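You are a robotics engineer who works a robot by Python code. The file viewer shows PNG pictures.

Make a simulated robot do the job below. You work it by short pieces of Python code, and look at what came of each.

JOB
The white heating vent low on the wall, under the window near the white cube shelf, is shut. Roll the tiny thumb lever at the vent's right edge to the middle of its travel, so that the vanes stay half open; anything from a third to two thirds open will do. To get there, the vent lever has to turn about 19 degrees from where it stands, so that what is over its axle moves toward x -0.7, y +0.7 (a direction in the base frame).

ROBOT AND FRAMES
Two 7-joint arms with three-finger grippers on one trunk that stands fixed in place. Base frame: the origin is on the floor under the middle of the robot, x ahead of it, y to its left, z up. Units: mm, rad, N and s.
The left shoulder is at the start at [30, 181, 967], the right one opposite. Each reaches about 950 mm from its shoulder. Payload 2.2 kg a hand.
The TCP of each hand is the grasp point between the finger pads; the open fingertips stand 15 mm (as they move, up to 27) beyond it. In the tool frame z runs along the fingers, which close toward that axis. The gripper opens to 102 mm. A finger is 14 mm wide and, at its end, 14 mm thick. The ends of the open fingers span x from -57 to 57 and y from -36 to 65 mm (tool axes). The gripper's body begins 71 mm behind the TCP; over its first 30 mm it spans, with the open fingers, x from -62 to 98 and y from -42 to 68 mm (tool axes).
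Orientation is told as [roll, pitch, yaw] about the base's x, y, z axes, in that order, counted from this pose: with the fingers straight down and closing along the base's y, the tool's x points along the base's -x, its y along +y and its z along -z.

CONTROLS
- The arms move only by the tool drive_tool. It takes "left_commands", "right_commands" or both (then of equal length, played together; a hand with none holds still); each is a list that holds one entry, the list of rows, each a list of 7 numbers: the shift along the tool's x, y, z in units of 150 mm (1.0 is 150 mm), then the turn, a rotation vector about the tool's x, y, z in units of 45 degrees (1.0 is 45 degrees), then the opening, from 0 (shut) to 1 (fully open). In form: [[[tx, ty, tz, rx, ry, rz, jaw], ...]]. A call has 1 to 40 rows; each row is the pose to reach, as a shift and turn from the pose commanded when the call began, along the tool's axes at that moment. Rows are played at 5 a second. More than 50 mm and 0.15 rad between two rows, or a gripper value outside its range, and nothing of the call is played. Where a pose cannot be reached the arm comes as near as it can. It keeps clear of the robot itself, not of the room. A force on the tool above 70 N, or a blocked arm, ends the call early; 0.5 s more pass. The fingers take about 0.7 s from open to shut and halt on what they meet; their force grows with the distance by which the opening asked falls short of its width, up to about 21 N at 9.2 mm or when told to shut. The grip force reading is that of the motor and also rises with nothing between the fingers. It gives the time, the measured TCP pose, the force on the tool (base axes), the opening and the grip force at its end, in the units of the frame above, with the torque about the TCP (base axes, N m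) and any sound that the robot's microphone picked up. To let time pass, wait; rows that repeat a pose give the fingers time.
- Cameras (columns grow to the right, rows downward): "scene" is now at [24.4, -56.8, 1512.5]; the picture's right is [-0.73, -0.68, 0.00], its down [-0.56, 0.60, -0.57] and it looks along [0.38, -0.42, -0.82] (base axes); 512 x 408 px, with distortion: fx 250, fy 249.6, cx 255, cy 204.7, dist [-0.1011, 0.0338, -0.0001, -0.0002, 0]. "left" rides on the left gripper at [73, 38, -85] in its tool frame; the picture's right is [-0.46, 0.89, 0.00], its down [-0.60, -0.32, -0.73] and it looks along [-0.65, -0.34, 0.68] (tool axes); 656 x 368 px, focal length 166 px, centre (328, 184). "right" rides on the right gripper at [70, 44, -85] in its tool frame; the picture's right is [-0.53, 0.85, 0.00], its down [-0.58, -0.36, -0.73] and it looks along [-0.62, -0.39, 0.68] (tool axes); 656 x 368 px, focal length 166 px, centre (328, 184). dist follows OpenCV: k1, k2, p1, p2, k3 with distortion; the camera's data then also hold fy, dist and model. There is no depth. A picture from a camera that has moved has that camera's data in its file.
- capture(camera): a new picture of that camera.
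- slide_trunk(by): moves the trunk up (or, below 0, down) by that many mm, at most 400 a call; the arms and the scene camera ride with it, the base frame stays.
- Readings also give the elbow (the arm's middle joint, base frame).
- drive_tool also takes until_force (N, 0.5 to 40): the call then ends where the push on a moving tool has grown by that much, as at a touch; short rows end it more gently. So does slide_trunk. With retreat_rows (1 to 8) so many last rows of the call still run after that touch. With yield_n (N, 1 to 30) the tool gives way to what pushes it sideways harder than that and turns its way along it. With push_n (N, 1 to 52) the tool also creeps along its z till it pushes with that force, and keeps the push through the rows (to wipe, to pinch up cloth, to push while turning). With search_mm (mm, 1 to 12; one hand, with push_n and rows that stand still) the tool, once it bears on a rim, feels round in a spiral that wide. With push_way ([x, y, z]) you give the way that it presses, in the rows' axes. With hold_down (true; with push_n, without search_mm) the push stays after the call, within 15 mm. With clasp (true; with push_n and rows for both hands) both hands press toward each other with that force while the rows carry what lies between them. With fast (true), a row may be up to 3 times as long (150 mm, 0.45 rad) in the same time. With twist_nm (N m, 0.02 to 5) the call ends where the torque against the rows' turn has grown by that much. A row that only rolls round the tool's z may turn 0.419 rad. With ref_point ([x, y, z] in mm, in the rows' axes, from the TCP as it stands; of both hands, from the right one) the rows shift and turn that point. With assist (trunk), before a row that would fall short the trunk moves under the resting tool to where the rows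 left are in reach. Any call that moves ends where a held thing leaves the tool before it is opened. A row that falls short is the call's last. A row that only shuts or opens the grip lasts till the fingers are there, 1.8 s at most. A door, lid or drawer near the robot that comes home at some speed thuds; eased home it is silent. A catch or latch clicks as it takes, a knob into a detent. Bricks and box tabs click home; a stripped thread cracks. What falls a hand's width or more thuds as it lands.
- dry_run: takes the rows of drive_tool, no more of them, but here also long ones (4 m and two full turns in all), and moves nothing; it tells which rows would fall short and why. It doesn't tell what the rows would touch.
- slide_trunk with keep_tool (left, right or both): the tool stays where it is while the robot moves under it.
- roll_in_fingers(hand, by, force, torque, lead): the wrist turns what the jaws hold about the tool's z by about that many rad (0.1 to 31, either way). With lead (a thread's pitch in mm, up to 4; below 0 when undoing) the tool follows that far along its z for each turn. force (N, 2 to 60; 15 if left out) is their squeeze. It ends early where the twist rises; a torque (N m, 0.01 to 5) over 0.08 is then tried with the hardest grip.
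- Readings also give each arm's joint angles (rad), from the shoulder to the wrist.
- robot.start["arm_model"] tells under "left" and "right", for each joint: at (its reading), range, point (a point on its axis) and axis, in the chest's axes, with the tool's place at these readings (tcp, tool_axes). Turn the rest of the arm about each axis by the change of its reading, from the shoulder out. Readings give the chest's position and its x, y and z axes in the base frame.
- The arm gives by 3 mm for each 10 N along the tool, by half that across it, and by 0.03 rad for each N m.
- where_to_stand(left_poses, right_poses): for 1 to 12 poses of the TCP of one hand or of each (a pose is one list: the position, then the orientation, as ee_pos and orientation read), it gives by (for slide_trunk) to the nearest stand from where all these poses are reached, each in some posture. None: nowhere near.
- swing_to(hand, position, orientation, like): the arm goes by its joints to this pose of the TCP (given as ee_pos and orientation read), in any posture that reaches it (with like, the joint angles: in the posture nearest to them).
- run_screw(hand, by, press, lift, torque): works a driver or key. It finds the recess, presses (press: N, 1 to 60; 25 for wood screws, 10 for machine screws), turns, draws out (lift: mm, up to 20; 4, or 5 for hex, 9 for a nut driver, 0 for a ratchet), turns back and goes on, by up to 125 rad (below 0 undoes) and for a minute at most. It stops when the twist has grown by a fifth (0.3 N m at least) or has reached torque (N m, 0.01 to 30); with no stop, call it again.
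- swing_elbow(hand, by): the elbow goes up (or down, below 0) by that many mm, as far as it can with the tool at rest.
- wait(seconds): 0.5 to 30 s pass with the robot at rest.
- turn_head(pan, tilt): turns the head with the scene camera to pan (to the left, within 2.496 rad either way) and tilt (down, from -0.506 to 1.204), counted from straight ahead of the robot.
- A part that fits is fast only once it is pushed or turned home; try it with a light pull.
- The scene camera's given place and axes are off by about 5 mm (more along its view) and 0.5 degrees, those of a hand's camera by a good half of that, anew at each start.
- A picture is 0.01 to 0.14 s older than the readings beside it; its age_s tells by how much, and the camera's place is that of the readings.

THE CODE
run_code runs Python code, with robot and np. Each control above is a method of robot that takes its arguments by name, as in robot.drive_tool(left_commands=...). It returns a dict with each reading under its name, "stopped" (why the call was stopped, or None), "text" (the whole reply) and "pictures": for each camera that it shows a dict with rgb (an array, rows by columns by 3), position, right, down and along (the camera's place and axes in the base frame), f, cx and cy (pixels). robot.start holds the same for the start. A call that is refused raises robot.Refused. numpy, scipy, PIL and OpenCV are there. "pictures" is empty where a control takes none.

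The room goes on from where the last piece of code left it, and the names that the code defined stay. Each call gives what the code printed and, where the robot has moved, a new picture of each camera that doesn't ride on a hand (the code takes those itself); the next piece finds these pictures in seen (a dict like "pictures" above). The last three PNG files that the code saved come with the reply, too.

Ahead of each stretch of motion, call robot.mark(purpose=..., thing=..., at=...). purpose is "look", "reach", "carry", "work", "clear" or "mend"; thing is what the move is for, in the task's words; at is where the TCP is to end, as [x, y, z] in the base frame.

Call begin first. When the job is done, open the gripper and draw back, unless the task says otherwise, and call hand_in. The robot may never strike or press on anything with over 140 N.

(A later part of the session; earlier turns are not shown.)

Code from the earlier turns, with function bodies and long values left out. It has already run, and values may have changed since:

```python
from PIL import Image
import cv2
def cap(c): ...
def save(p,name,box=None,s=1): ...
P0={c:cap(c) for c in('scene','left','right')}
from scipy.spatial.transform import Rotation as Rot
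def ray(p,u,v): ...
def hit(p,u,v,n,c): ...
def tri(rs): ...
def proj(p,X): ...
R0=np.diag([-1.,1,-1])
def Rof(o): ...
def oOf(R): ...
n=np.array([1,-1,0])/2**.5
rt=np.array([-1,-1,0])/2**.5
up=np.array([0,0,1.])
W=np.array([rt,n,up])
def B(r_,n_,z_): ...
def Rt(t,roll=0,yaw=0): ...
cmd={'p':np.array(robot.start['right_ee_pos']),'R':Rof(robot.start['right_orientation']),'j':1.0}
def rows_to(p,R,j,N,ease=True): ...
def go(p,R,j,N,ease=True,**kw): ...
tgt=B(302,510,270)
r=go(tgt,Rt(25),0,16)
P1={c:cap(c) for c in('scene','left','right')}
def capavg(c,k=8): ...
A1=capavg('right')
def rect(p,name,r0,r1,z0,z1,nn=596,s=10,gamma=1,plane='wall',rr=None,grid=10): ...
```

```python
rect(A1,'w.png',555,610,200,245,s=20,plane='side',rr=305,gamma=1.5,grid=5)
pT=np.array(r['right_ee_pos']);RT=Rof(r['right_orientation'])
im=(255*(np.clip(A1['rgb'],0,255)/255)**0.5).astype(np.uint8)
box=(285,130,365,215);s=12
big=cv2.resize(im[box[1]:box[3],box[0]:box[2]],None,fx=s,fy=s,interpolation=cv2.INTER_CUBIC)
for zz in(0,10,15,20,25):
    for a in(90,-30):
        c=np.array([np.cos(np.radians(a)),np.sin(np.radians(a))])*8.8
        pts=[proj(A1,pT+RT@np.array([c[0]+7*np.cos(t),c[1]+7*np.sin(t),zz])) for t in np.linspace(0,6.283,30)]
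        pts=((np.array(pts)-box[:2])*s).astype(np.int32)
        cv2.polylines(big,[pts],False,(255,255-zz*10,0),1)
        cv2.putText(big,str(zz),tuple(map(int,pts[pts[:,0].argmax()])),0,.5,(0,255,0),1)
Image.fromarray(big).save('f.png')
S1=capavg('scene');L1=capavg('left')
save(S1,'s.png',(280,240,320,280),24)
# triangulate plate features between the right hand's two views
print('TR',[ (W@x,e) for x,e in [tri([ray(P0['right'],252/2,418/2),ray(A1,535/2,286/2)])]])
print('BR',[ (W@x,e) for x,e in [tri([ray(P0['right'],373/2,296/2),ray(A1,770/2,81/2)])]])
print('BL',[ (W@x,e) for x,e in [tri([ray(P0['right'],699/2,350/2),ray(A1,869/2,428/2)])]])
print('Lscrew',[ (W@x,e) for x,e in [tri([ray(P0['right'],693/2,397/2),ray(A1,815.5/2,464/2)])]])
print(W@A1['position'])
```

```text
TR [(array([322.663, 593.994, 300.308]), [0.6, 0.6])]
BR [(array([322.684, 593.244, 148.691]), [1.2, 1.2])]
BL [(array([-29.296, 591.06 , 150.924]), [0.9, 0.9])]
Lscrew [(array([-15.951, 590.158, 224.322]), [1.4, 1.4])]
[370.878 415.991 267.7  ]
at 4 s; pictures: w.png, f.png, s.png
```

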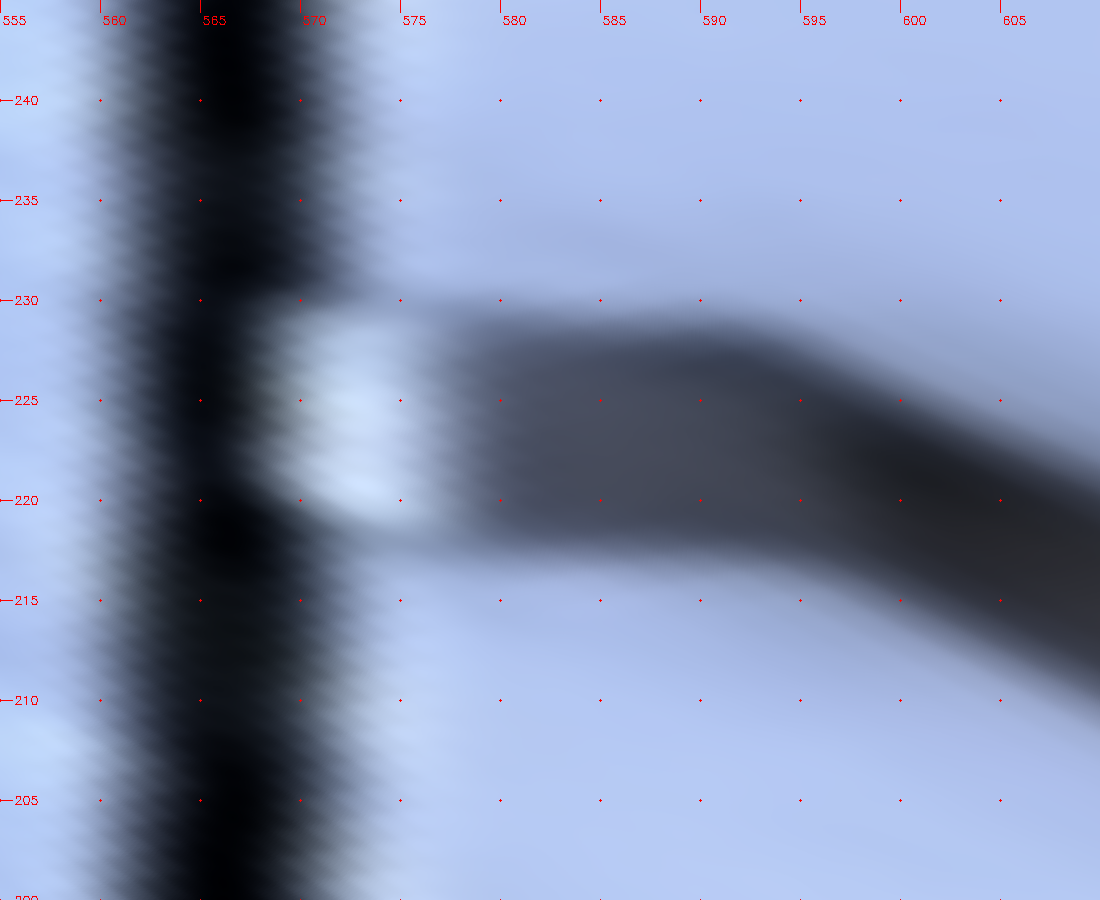

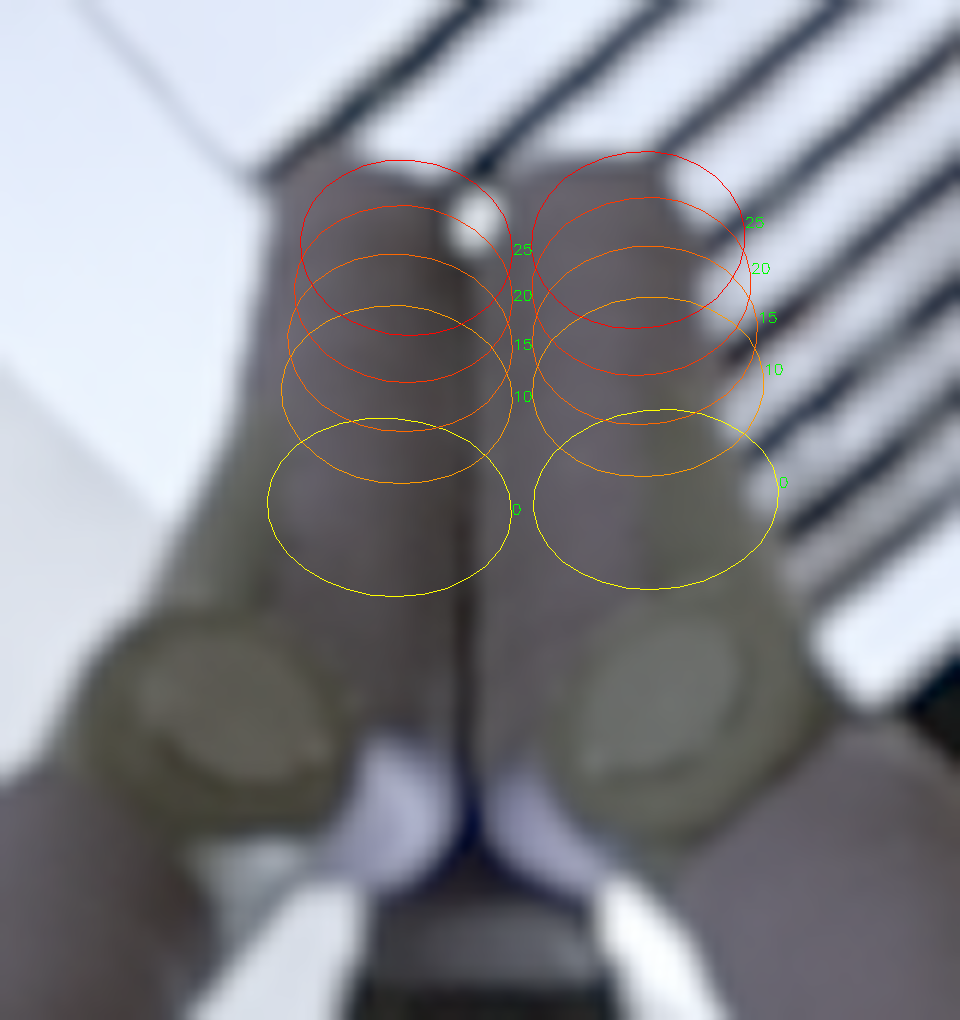

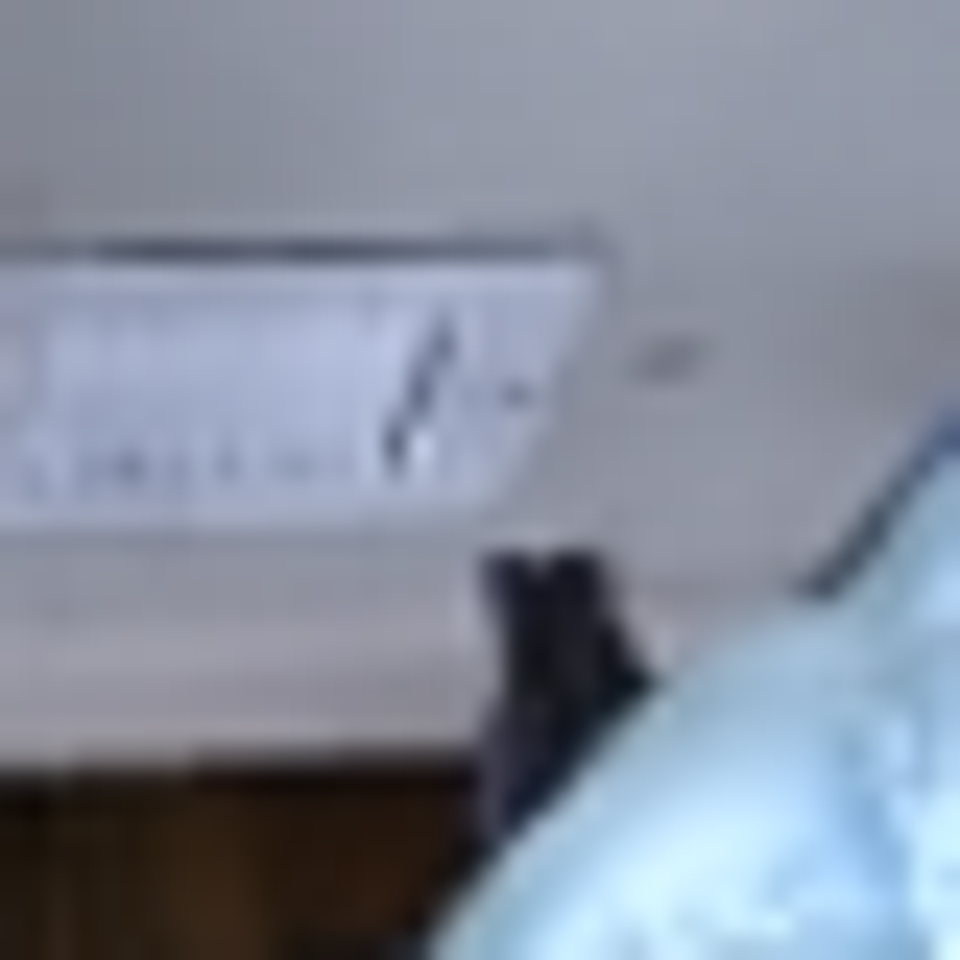

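```python
d=robot.dry_run(right_commands=[rows_to(B(302,565,238),Rt(17),0,8)]);print(d['text'])
assert 'every row' in d['text']
tgt=B(302.5,555,260)
robot.mark(purpose='reach',thing='vent thumb lever',at=tgt.tolist())
r1=r
r2=r=go(tgt,Rt(17),0,7)
A2=capavg('right');S2=capavg('scene')
def rect(p,name,r0,r1,z0,z1,nn=593.5,s=10,gamma=1,plane='wall',rr=None,grid=10):
    a,b=np.meshgrid(np.arange(r0,r1,1/s),np.arange(z1,z0,-1/s))
    if plane=='wall': X=a[...,None]*rt+nn*n+b[...,None]*up
    else: X=rr*rt+a[...,None]*n+b[...,None]*up
    u,v=proj(p,X)
    im=cv2.remap(np.asarray(p['rgb'],np.float32),(u-.5).astype(np.float32),(v-.5).astype(np.float32),cv2.INTER_LANCZOS4)
    im=(255*(np.clip(im,0,255)/255)**gamma).astype(np.uint8).copy()
    for g in range(int(np.ceil(r0/grid))*grid,int(r1),grid):
        x=int((g-r0)*s); cv2.line(im,(x,0),(x,12),(255,0,0),1); cv2.putText(im,str(g),(x+2,24),0,.4,(255,0,0),1)
        for h in range(int(np.ceil(z0/grid))*grid,int(z1),grid): cv2.circle(im,(x,int((z1-h)*s)),1,(255,0,0),-1)
    for g in range(int(np.ceil(z0/grid))*grid,int(z1),grid):
        y=int((z1-g)*s); cv2.line(im,(0,y),(12,y),(255,0,0),1); cv2.putText(im,str(g),(14,y+4),0,.4,(255,0,0),1)
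    Image.fromarray(im).save(name); return im
save(A2,'r.png',(220,30,480,290),4)
rect(A2,'w.png',190,350,135,310,s=6)
rect(A2,'w2.png',545,610,205,270,s=16,plane='side',rr=305,gamma=.8,grid=5);
```

```text
every row is in reach
clock: 6.4
left_ee_pos: [417.1, -24.2, 434.6]
left_orientation: [0.002, 0.003, 0.001]
left_wrist_force: [0.7, -0.4, 0.2]
left_wrist_torque: [-0.01, 0.01, 0.01]
left_grip_width: 100.0
left_finger_force: 0.1
left_joint angles: [-0.225, 1.292, 0.396, 1.463, -1.365, 0.349, 1.592]
left_elbow: [383.2, 105.5, 988.0]
right_ee_pos: [179.9, -605.8, 262.7]
right_orientation: [-1.274, 0.001, 0.79]
right_wrist_force: [-0.3, -0.1, 0.8]
right_wrist_torque: [-0.01, 0.02, -0.01]
right_grip_width: 0.1
right_finger_force: 20.8
right_joint angles: [1.583, 1.873, 0.339, 0.546, -0.81, -1.255, -1.545]
right_elbow: [27.5, -401.0, 678.4]
right joints allow a turn about the tool's z of: [4.538, -1.571]
trunk travel left (down, up): [-51.0, 489.0]
chest position: [2.9, -1.5, 964.8]
chest axes: [[1.0, 0.0, -0.0021], [0.0, 1.0, 0.002], [0.0021, -0.002, 1.0]]
head pan, tilt: [-0.826, 0.965]
wall coords [301.157 555.574 262.7  ] F [ 0.283 -0.141  0.8  ]
at 6 s; pictures: scene, r.png, w.png, w2.png
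```

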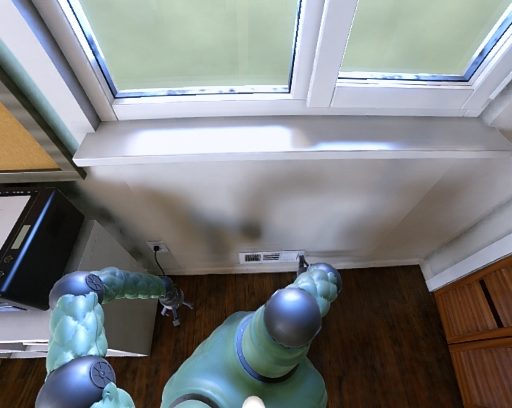

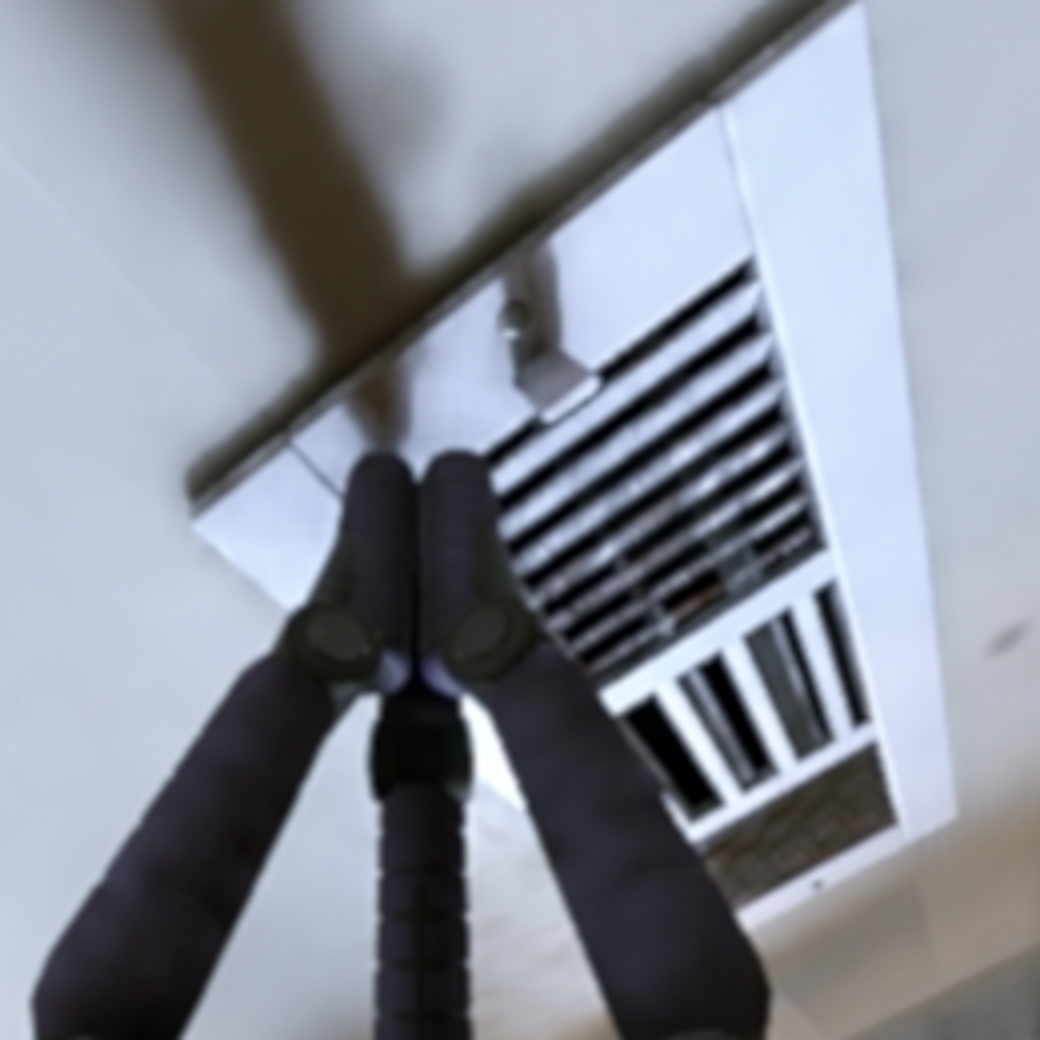

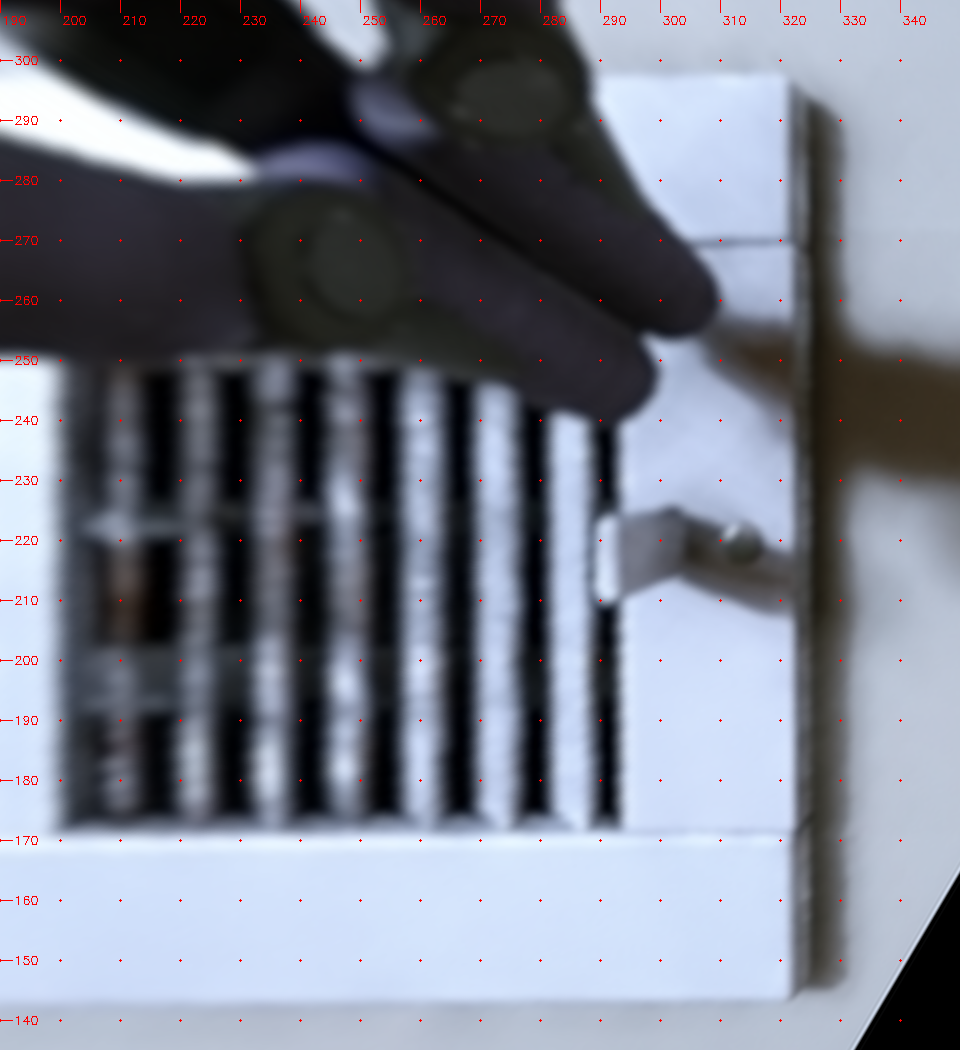

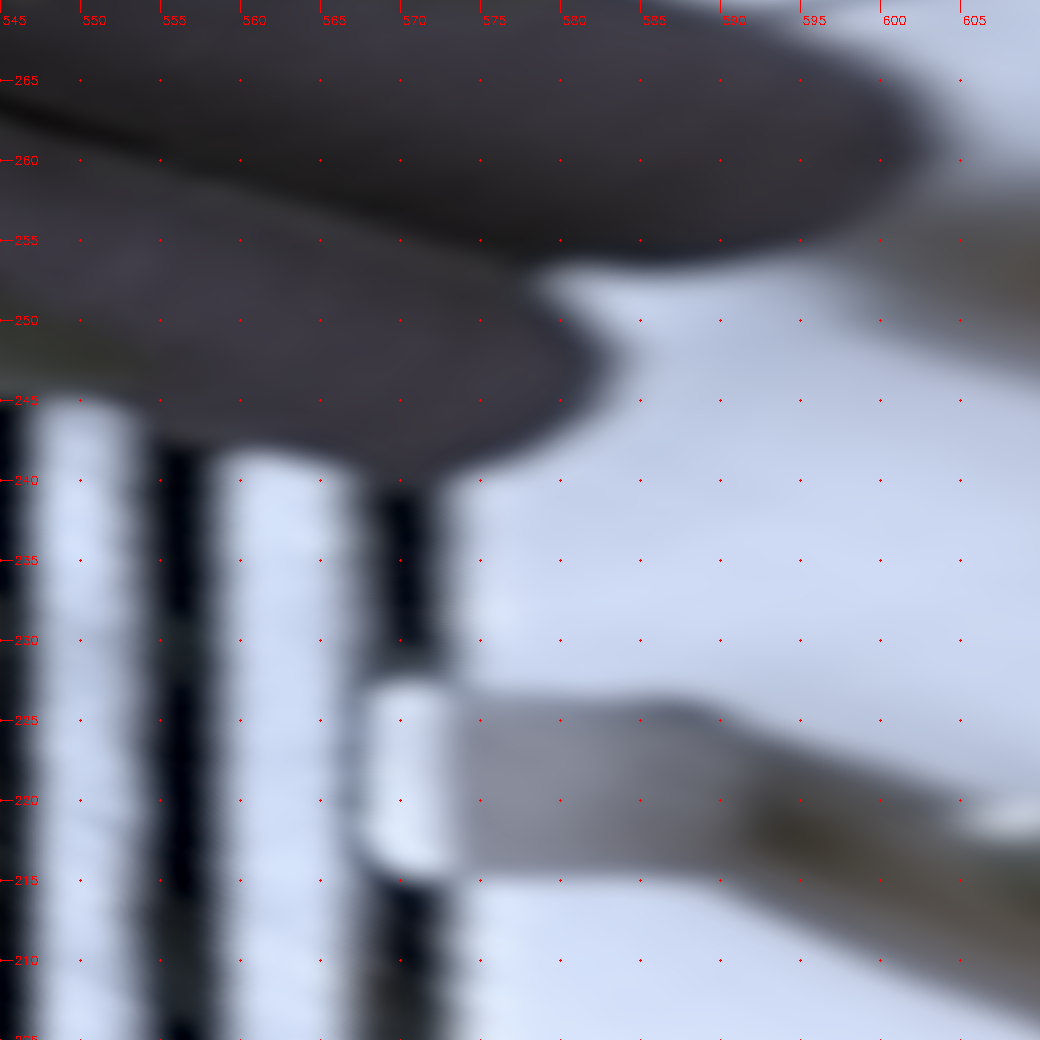

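```python
save(S2,'s.png',(285,243,320,278),28)
def projS(p,X):
    d=np.array(X)-p['position'];z=d@p['along'];x=d@p['right']/z;y=d@p['down']/z;q=x*x+y*y;k=1+p['dist'][0]*q+p['dist'][1]*q*q
    return np.array([p['cx']+p['f']*x*k,p['cy']+p['fy']*y*k])
pT=np.array(r2['right_ee_pos']);RT=Rof(r2['right_orientation'])
for nm,X in[('TR',B(323,591,297)),('BR',B(323,591,145)),('screw',B(314,591,221)),('lever tip',B(303,574,226)),('tipmid',pT+RT@[0,-4,24]),('tcp',pT+RT@[0,-4,0])]:
    print(nm,(projS(S2,X)-[285,243])*28)
print(W@A2['position'])
```

```text
TR [627.258 200.183]
BR [497.844 504.375]
screw [514.705 361.431]
lever tip [475.718 434.612]
tipmid [489.124 340.081]
tcp [512.568 437.692]
[370.595 462.236 242.8  ]
at 6 s; pictures: s.png
```

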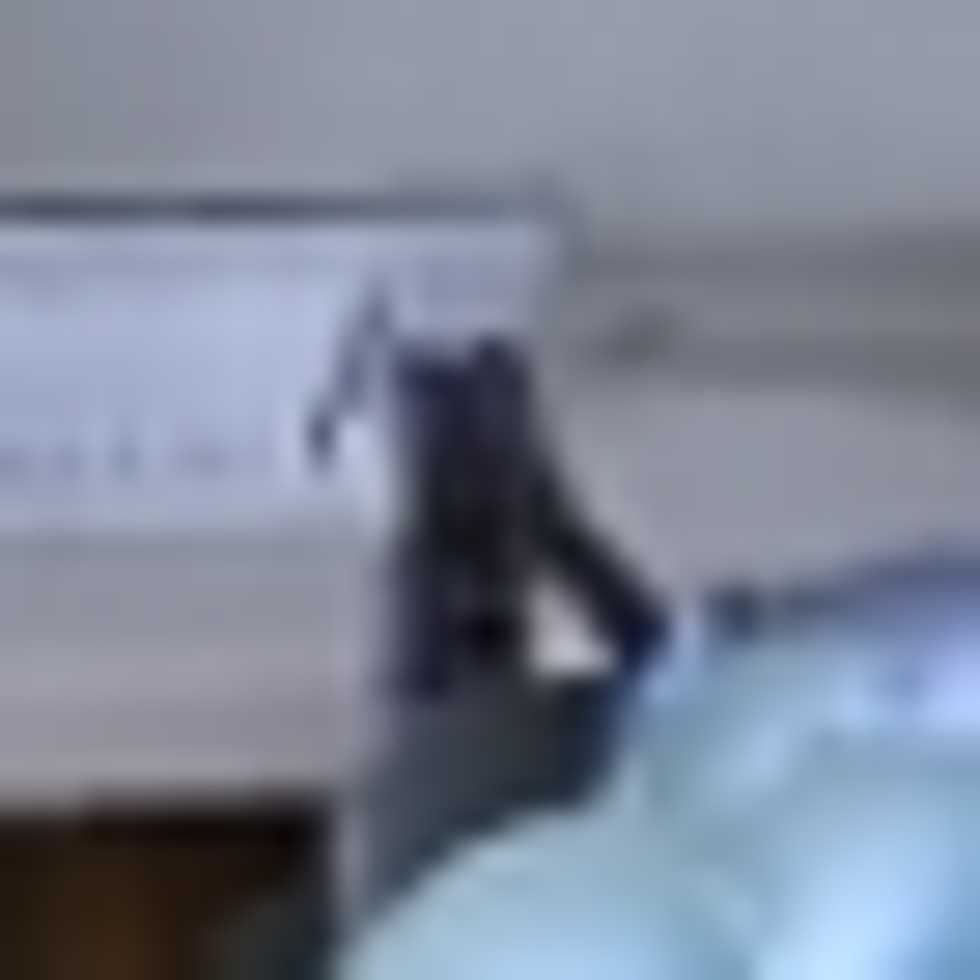

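```python
p=P0['right'];pT0=np.array(robot.start['right_ee_pos']);RT0=Rof(robot.start['right_orientation'])
print('cam in tool',RT0.T@(p['position']-pT0),RT.T@(A2['position']-pT))
def overlay(p,pT,RT,rad,zs,boxes,off=np.zeros(3),s=10,name='f.png'):
    im=(255*(np.clip(p['rgb'],0,255)/255)**0.7).astype(np.uint8);outs=[]
    for box in boxes:
        big=cv2.resize(im[box[1]:box[3],box[0]:box[2]],None,fx=s,fy=s,interpolation=cv2.INTER_CUBIC)
        for zz in zs:
            for a in(90,-30,210):
                c=np.array([np.cos(np.radians(a)),np.sin(np.radians(a))])*rad
                pts=[proj(p,pT+RT@(np.array([c[0]+7*np.cos(t),c[1]+7*np.sin(t),zz])-off)) for t in np.linspace(0,6.283,30)]
                pts=((np.array(pts)-box[:2])*s).astype(np.int32)
                cv2.polylines(big,[pts],False,(255,255,0),1)
        outs.append(big)
    Image.fromarray(np.hstack(outs)).save(name)
boxes=[(212,105,262,165),(304,190,354,250),(385,100,435,160)]
overlay(p,pT0,RT0,56.75,(12,),boxes)
pT1=np.array(r1['right_ee_pos']);RT1=Rof(r1['right_orientation'])
for nm,X in[('TR',B(323,591,297)),('BR',B(323,591,145)),('screw',B(314,591,221)),('tipmid',pT1+RT1@[0,-4,24]),('tcp',pT1+RT1@[0,-4,0])]:
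    print(nm,(projS(S1,X)-[280,240])*24)
overlay(A2,pT,RT,8.2,(0,23),[(290,120,380,210)],name='g.png',s=11)
```

```text
cam in tool [ 70.16   44.531 -85.171] [ 68.988  46.487 -83.722]
TR [657.831 243.376]
BR [546.955 504.123]
screw [561.384 381.597]
tipmid [571.825 547.029]
tcp [593.81  624.494]
at 6 s; pictures: f.png, g.png
```

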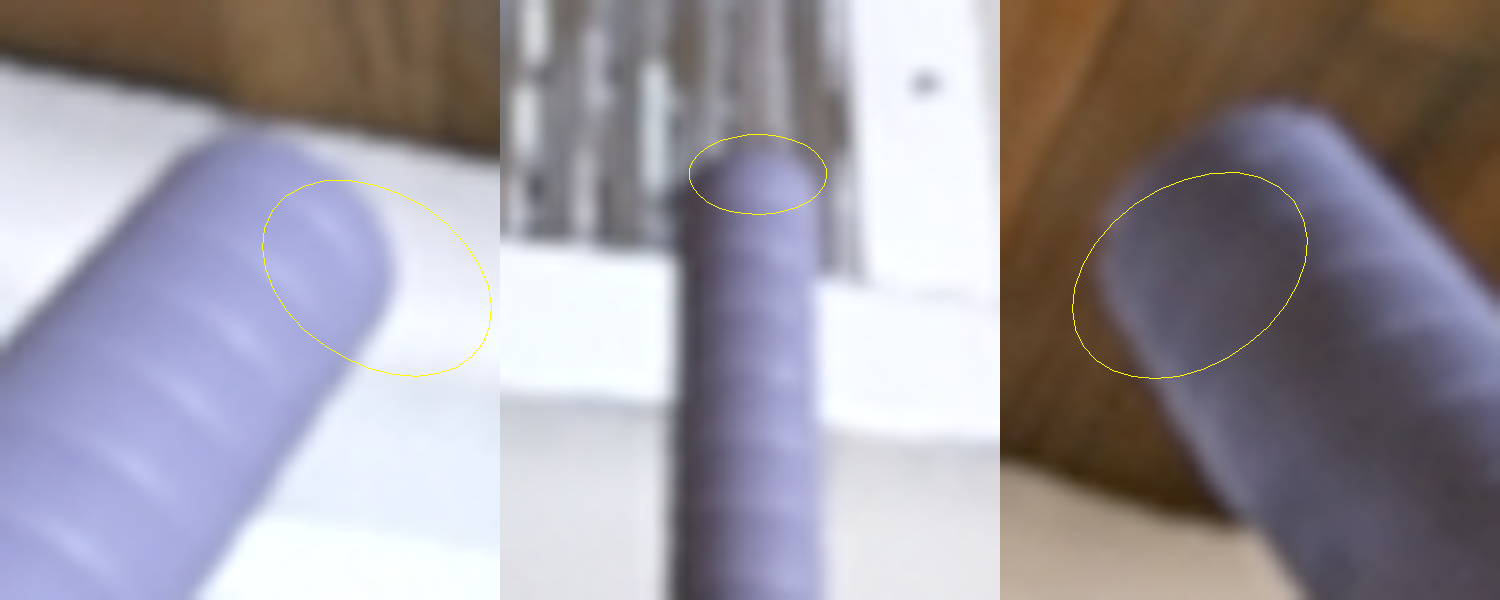

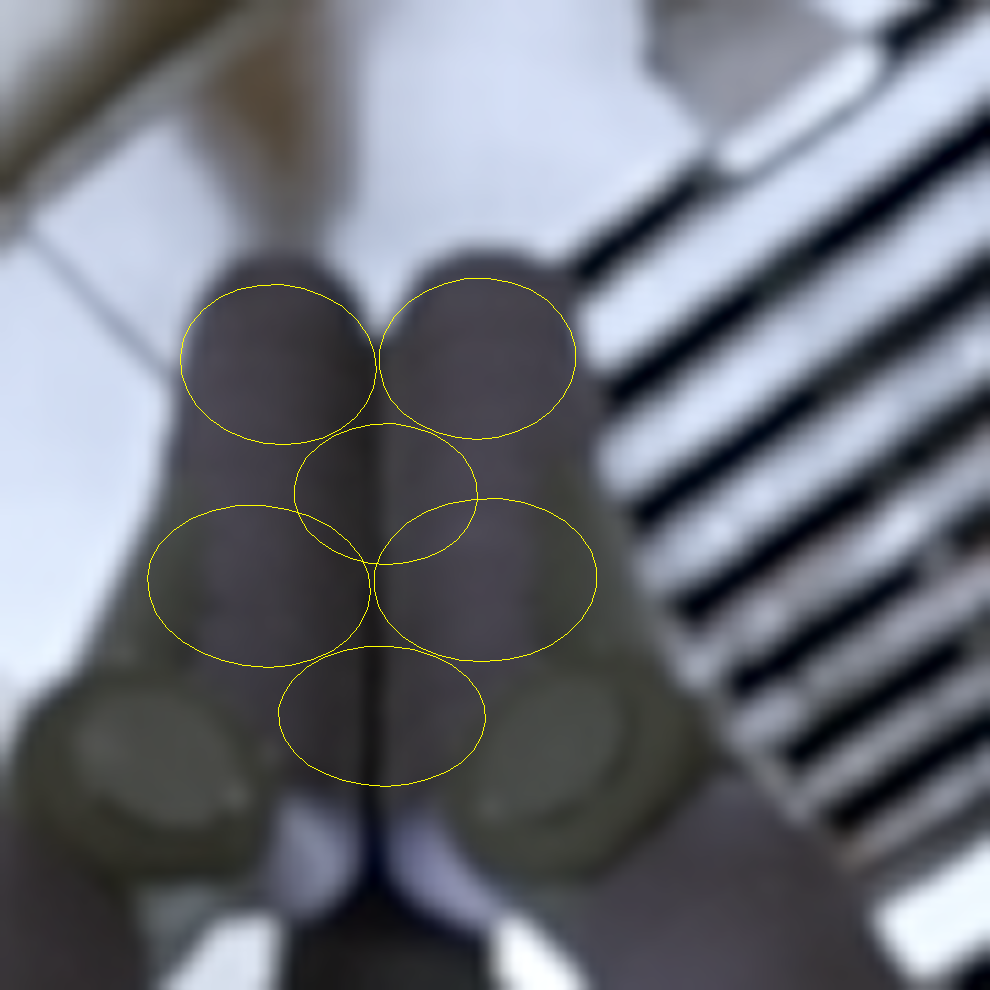

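```python
tgt=B(300.5,562,249)
robot.mark(purpose='reach',thing='vent thumb lever',at=tgt.tolist())
r3=r=go(tgt,Rt(17),0,5,until_force=5)
A3=capavg('right');S3=capavg('scene')
print(W@A3['position'])
save(A3,'r.png',(280,90,400,210),8)
rect(A3,'w.png',250,340,190,280,s=11,nn=591)
rect(A3,'w2.png',545,610,200,265,s=16,plane='side',rr=305,gamma=.8,grid=5);
```

```text
clock: 7.8
left_ee_pos: [417.1, -24.2, 434.6]
left_orientation: [0.002, 0.003, 0.001]
left_wrist_force: [-0.4, -0.7, 0.9]
left_wrist_torque: [-0.02, 0.04, -0.04]
left_grip_width: 100.0
left_finger_force: 0.1
left_joint angles: [-0.225, 1.292, 0.396, 1.463, -1.365, 0.349, 1.592]
left_elbow: [383.2, 105.5, 988.0]
right_ee_pos: [184.0, -608.5, 252.0]
right_orientation: [-1.274, 0.001, 0.79]
right_wrist_force: [0.1, 0.3, -0.1]
right_wrist_torque: [0.0, -0.01, -0.04]
right_grip_width: 0.1
right_finger_force: 20.6
right_joint angles: [1.573, 1.963, 0.267, 0.473, -0.813, -1.216, -1.506]
right_elbow: [31.0, -386.6, 661.6]
right joints allow a turn about the tool's z of: [4.538, -1.571]
trunk travel left (down, up): [-51.0, 489.0]
chest position: [2.9, -1.5, 964.8]
chest axes: [[1.0, 0.0, -0.0021], [0.0, 1.0, 0.0019], [0.0021, -0.0019, 1.0]]
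head pan, tilt: [-0.826, 0.965]
wall coords [300.167 560.382 252.   ] F [-0.283 -0.141 -0.1  ]
[369.534 466.832 233.3  ]
at 8 s; pictures: scene, r.png, w.png, w2.png
```

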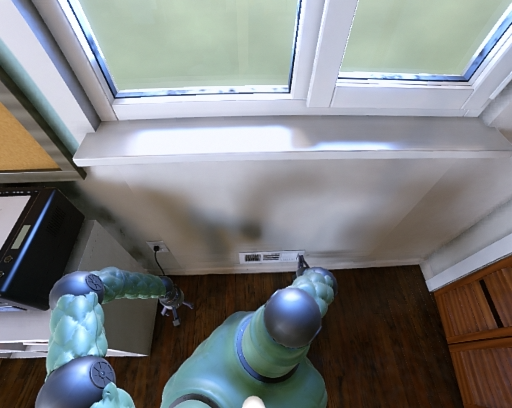

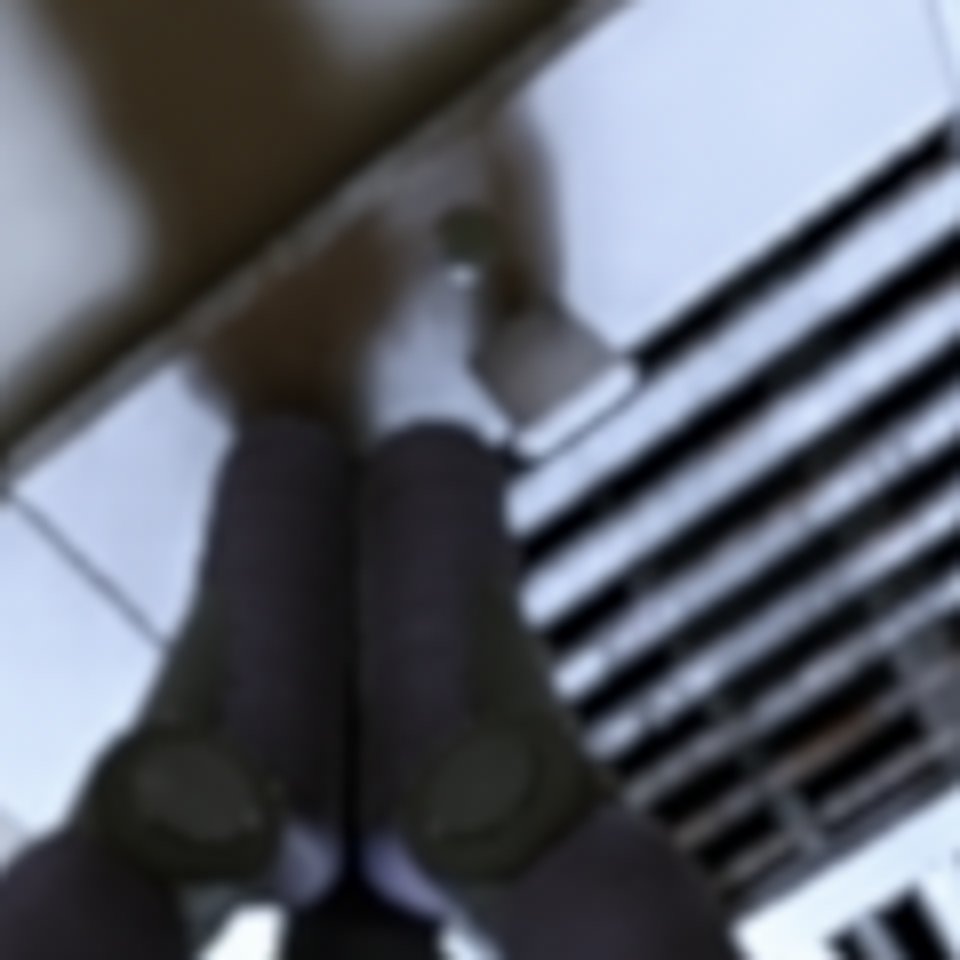

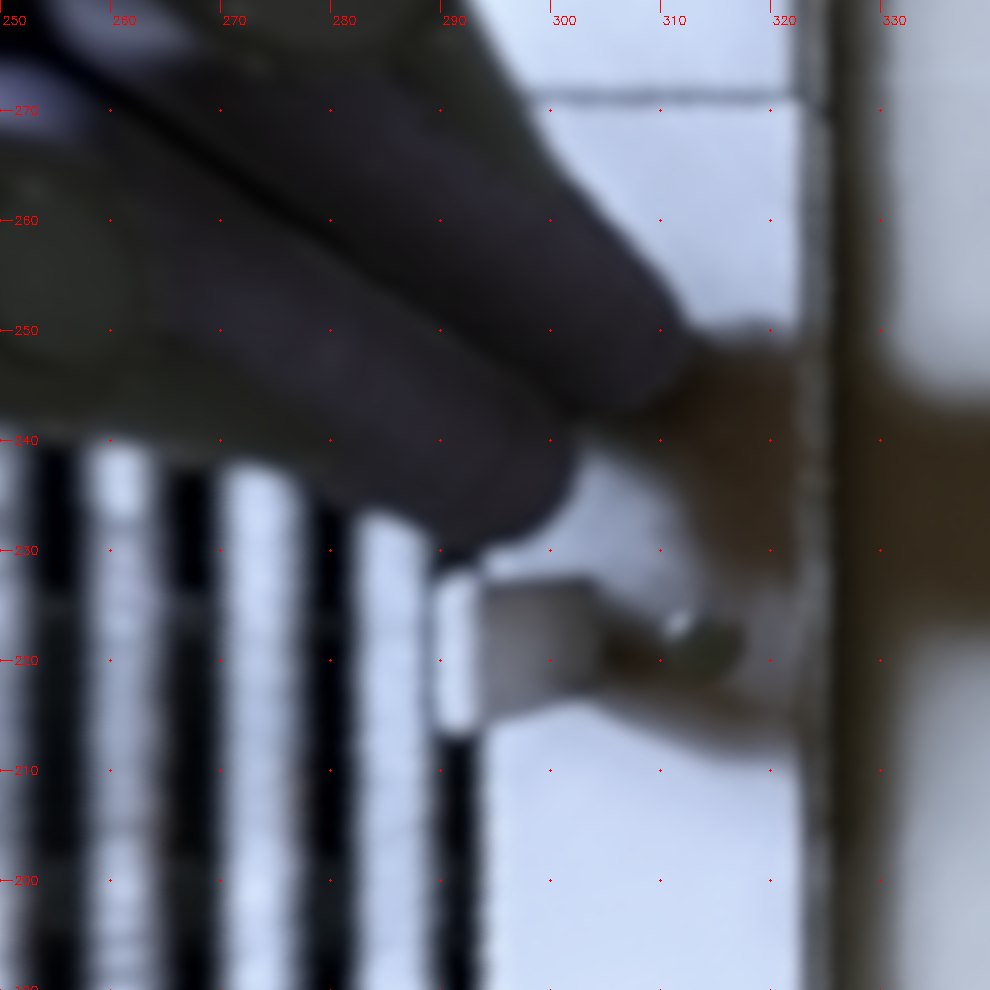

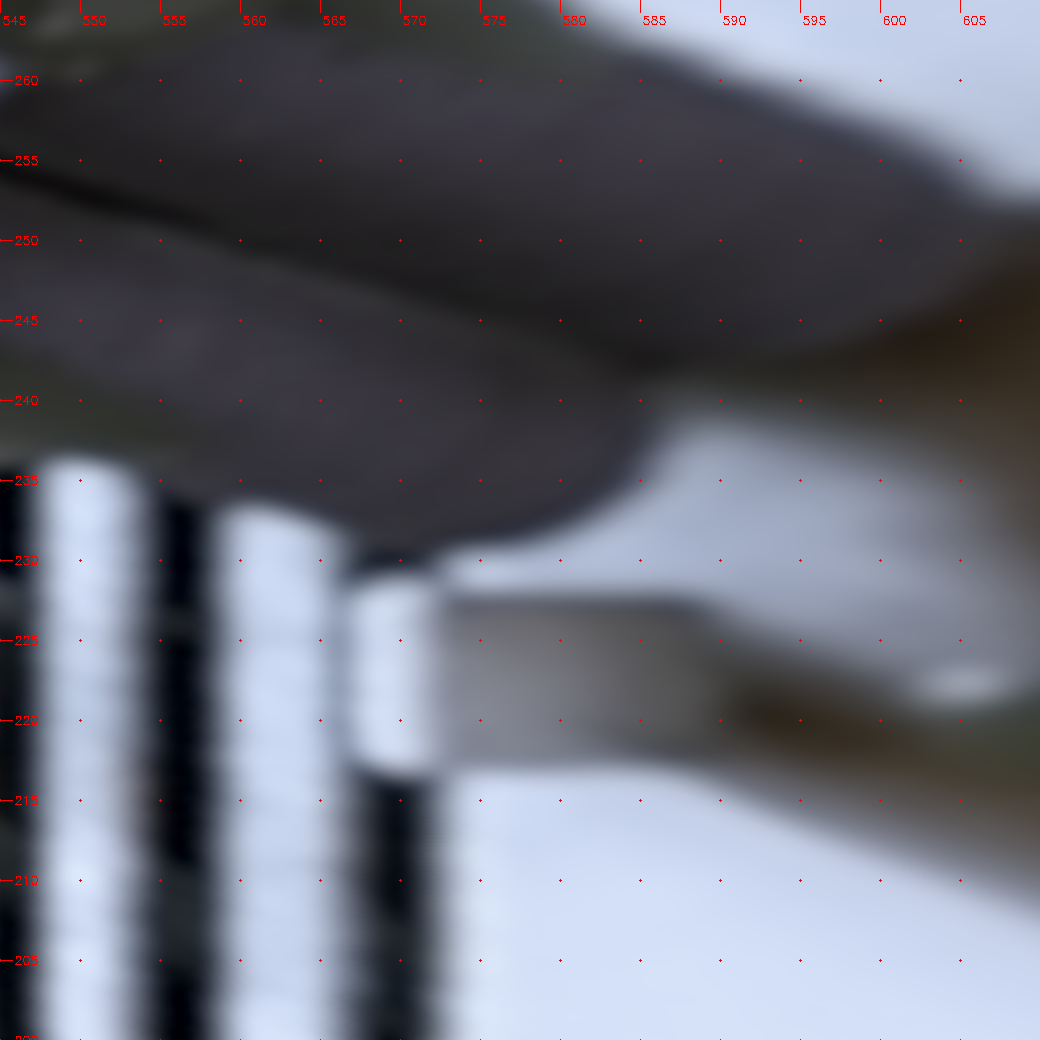

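```python
def path(pts,**kw):
    rows=[[*map(float,cmd['R'].T@(np.array(p)-cmd['p'])/150),0,0,0,float(cmd['j'])] for p in pts]
    r=robot.drive_tool(right_commands=[rows],**kw)
    if r['stopped']: cmd.update(p=np.array(r['right_ee_pos']))
    else: cmd.update(p=np.array(pts[-1],float))
    print('\n'.join(l for l in r['text'].split('\n') if not l.startswith(('left','chest','head')))); print('stopped',r['stopped'],'wall coords',W@np.array(r['right_ee_pos']),'F',W@np.array(r['right_wrist_force']))
    return r
def look():
    A=capavg('right'); print('cam',W@A['position'])
    save(A,'r.png',(280,70,470,260),5)
    rect(A,'w.png',250,340,190,280,s=11,nn=591)
    rect(A,'w2.png',545,610,195,260,s=16,plane='side',rr=305,gamma=.8,grid=5); return A
pts=[B(300.5,564,248.5),B(300.5,565,247.3),B(300.5,565.3,245.8),B(300.5,565.5,244.3),B(300.5,565.5,243)]
robot.mark(purpose='work',thing='vent thumb lever',at=pts[-1].tolist())
r4=path(pts,until_force=12)
A4=look()
```

```text
clock: 9.2
right_ee_pos: [188.5, -611.5, 244.9]
right_orientation: [-1.274, 0.001, 0.79]
right_wrist_force: [0.3, 1.3, 0.3]
right_wrist_torque: [0.0, 0.01, 0.0]
right_grip_width: 0.1
right_finger_force: 21.3
right_joint angles: [1.566, 2.021, 0.218, 0.431, -0.817, -1.192, -1.482]
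right_elbow: [33.1, -380.6, 654.3]
right joints allow a turn about the tool's z of: [4.363, -1.571]
trunk travel left (down, up): [-51.0, 489.0]
stopped None wall coords [299.106 565.685 244.9  ] F [-1.131 -0.707  0.3  ]
cam [368.968 471.357 227.7  ]
at 9 s; pictures: scene, r.png, w.png, w2.png
```

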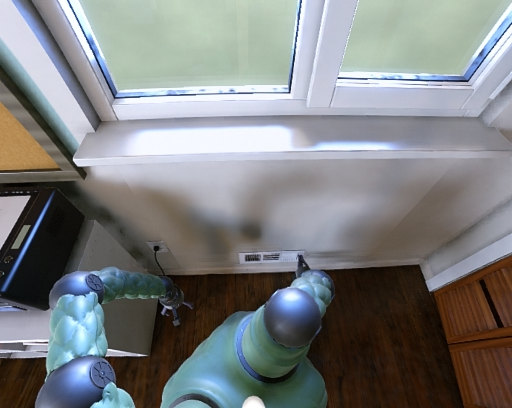

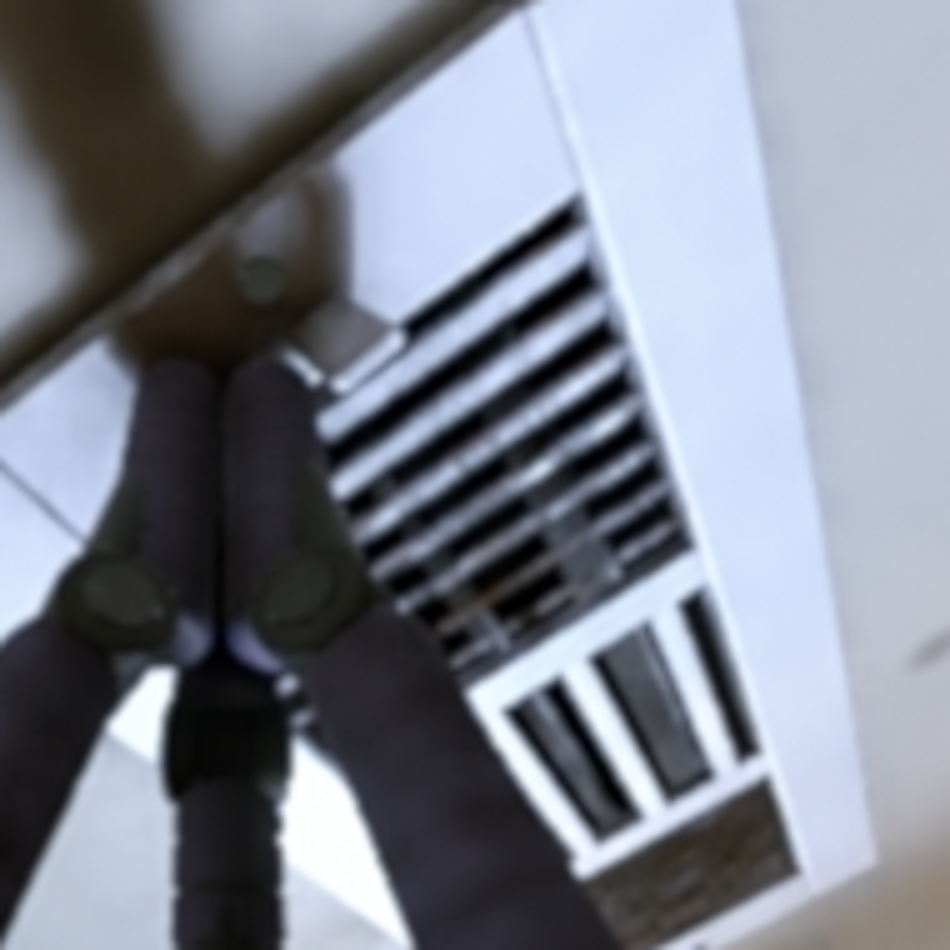

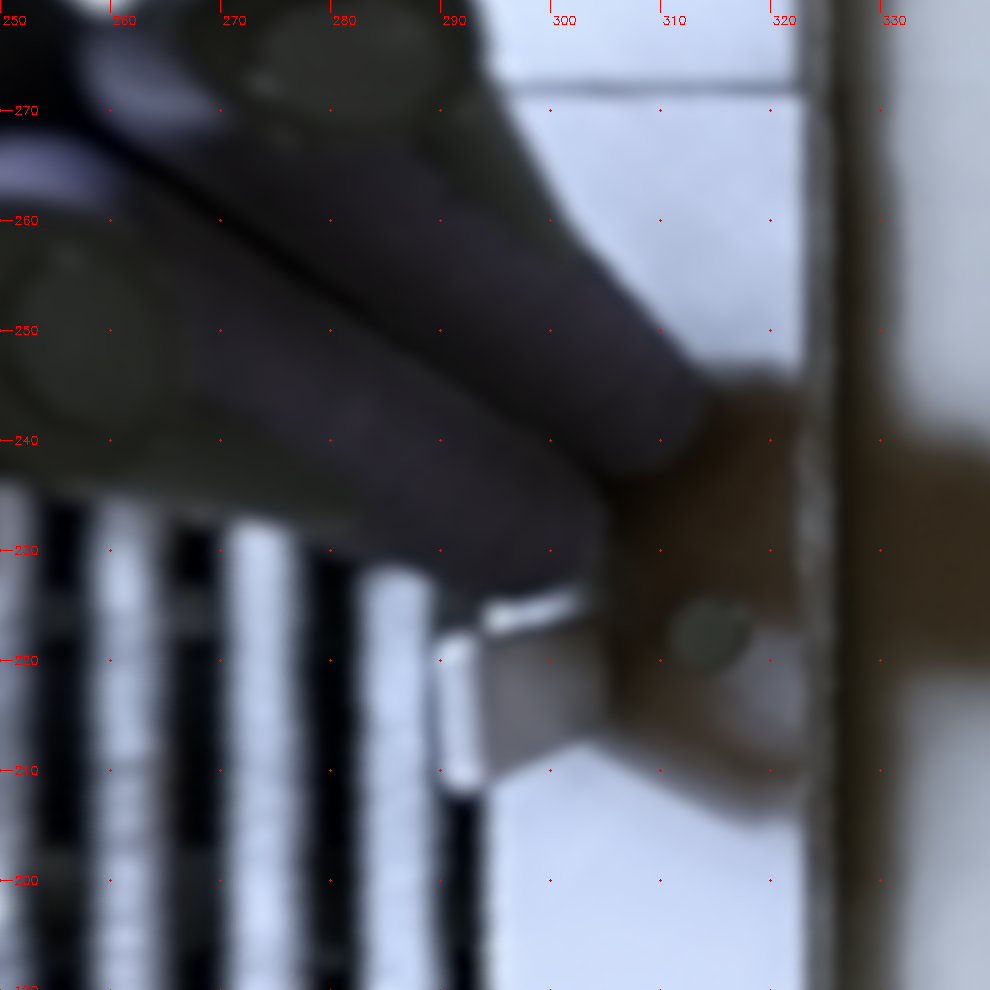

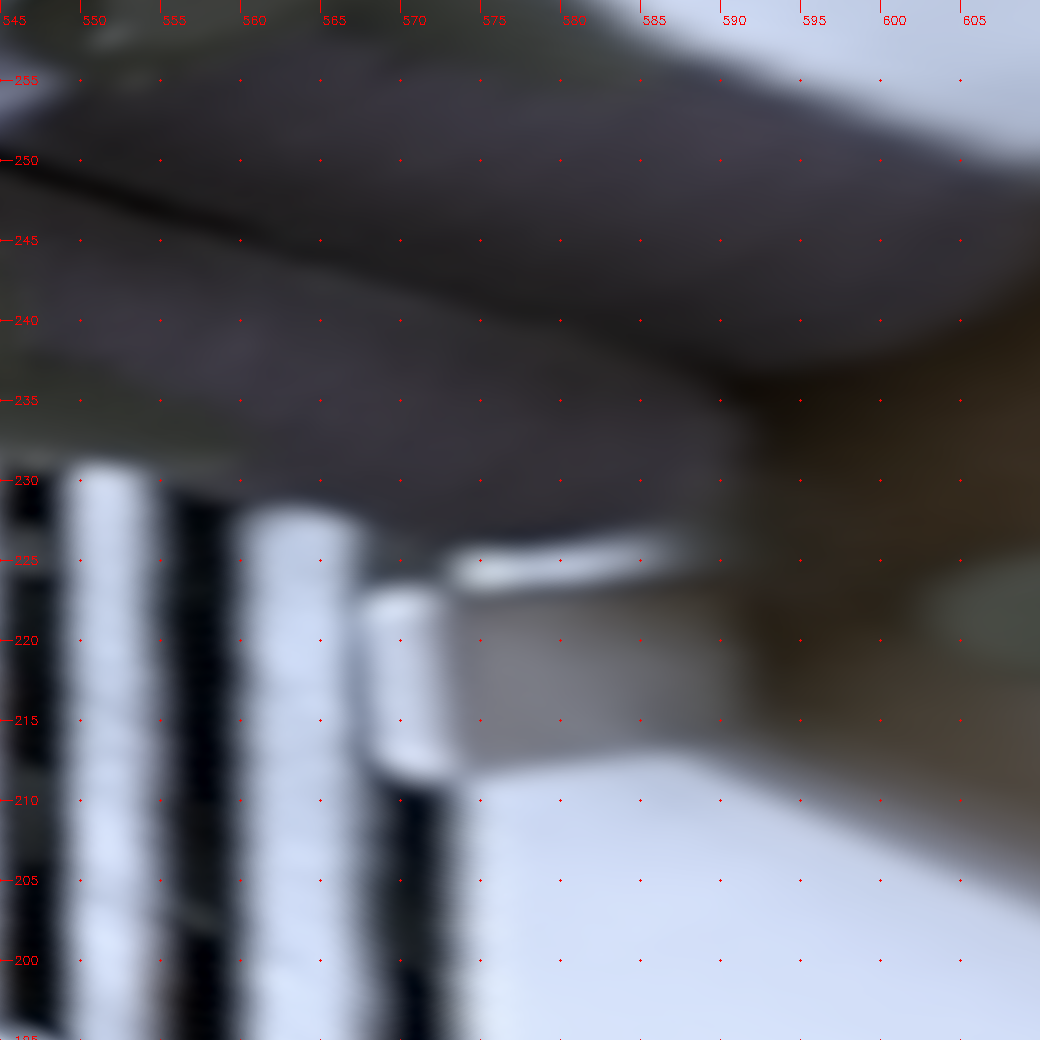

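```python
from scipy.ndimage import map_coordinates
def samp(p,X):
    u,v=proj(p,X); return map_coordinates(np.asarray(p['rgb'],float).mean(2),[v-.5,u-.5],order=3)
def edge(p,nn,z0,z1,sign,rr=305):
    zs=np.arange(z0,z1,.05); g=np.gradient(samp(p,rr*rt+nn*n+zs[:,None]*up))*sign
    w=np.clip(g-.5*g.max(),0,None); return (w*zs).sum()/w.sum()
def seam(p,zc):
    zs=np.arange(zc-5,zc+5,.05); g=np.mean([samp(p,q*rt+591*n+zs[:,None]*up) for q in range(305,320)],0); return zs[g.argmin()]
def meas(p,zg,sl=0,ns=np.arange(576,585.1,1)):
    e=[edge(p,a,zg+sl*(a-576)-3,zg+sl*(a-576)+3,-1) for a in ns]
    k,b=np.polyfit(ns-576,e,1); s0,s1=seam(p,271),seam(p,174)
    print('bottom edge angle %.1f  z@576 %.2f  seams %.2f %.2f  rel mid %.2f'%(np.degrees(np.arctan(k)),b,s0,s1,b-(s0+s1)/2),np.round(e,2))
meas(A2,215);meas(A3,217);meas(A4,211.5,.12)
```

```text
bottom edge angle 0.6  z@576 215.01  seams 268.90 172.95  rel mid -5.92 [215.02 215.02 215.01 215.03 215.04 215.06 215.1  215.11 215.1  215.06]
bottom edge angle 2.0  z@576 216.68  seams 271.20 173.90  rel mid -5.87 [216.74 216.72 216.72 216.73 216.76 216.83 216.91 216.97 216.99 216.96]
bottom edge angle 7.5  z@576 211.59  seams 271.95 174.65  rel mid -11.71 [211.53 211.7  211.89 212.03 212.14 212.24 212.35 212.46 212.62 212.79]
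at 9 s; pictures: none, as the robot has not moved
```

```python
pts=[B(300.5,565.5-.5*s,243-10*s) for s in(.1,.25,.42,.6,.76,.88,.96,1)]
robot.mark(purpose='work',thing='vent thumb lever',at=pts[-1].tolist())
r5=path(pts,until_force=10)
A5=look()
rect(A5,'w2.png',545,610,185,250,s=16,plane='side',rr=305,gamma=.8,grid=5)
meas(A5,202,.33,np.arange(578,585.1,1))
```

```text
clock: 10.6
right_ee_pos: [187.9, -612.2, 240.8]
right_orientation: [-1.276, 0.001, 0.79]
right_wrist_force: [0.3, -0.8, -0.2]
right_wrist_torque: [-0.04, -0.02, -0.02]
right_grip_width: 0.1
right_finger_force: 21.1
right_joint angles: [1.567, 2.075, 0.201, 0.356, -0.829, -1.166, -1.45]
right_elbow: [30.3, -363.7, 643.0]
right hand out of reach, approached as far as the arm can: row 5 (row 5: joint 2 at its end (1 is at the shoulder); short by 3.0 mm and 0.0 rad)
right joints allow a turn about the tool's z of: [4.363, -1.571]
trunk travel left (down, up): [-51.0, 489.0]
stopped None wall coords [300.025 565.756 240.8  ] F [ 0.354  0.778 -0.2  ]
cam [369.11  470.367 224.4  ]
bottom edge angle 10.1  z@576 203.17  seams 272.30 174.75  rel mid -20.35 [204.03 203.79 203.49 203.6  204.16 204.36 204.72 205.05]
at 11 s; pictures: scene, r.png, w.png, w2.png
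```

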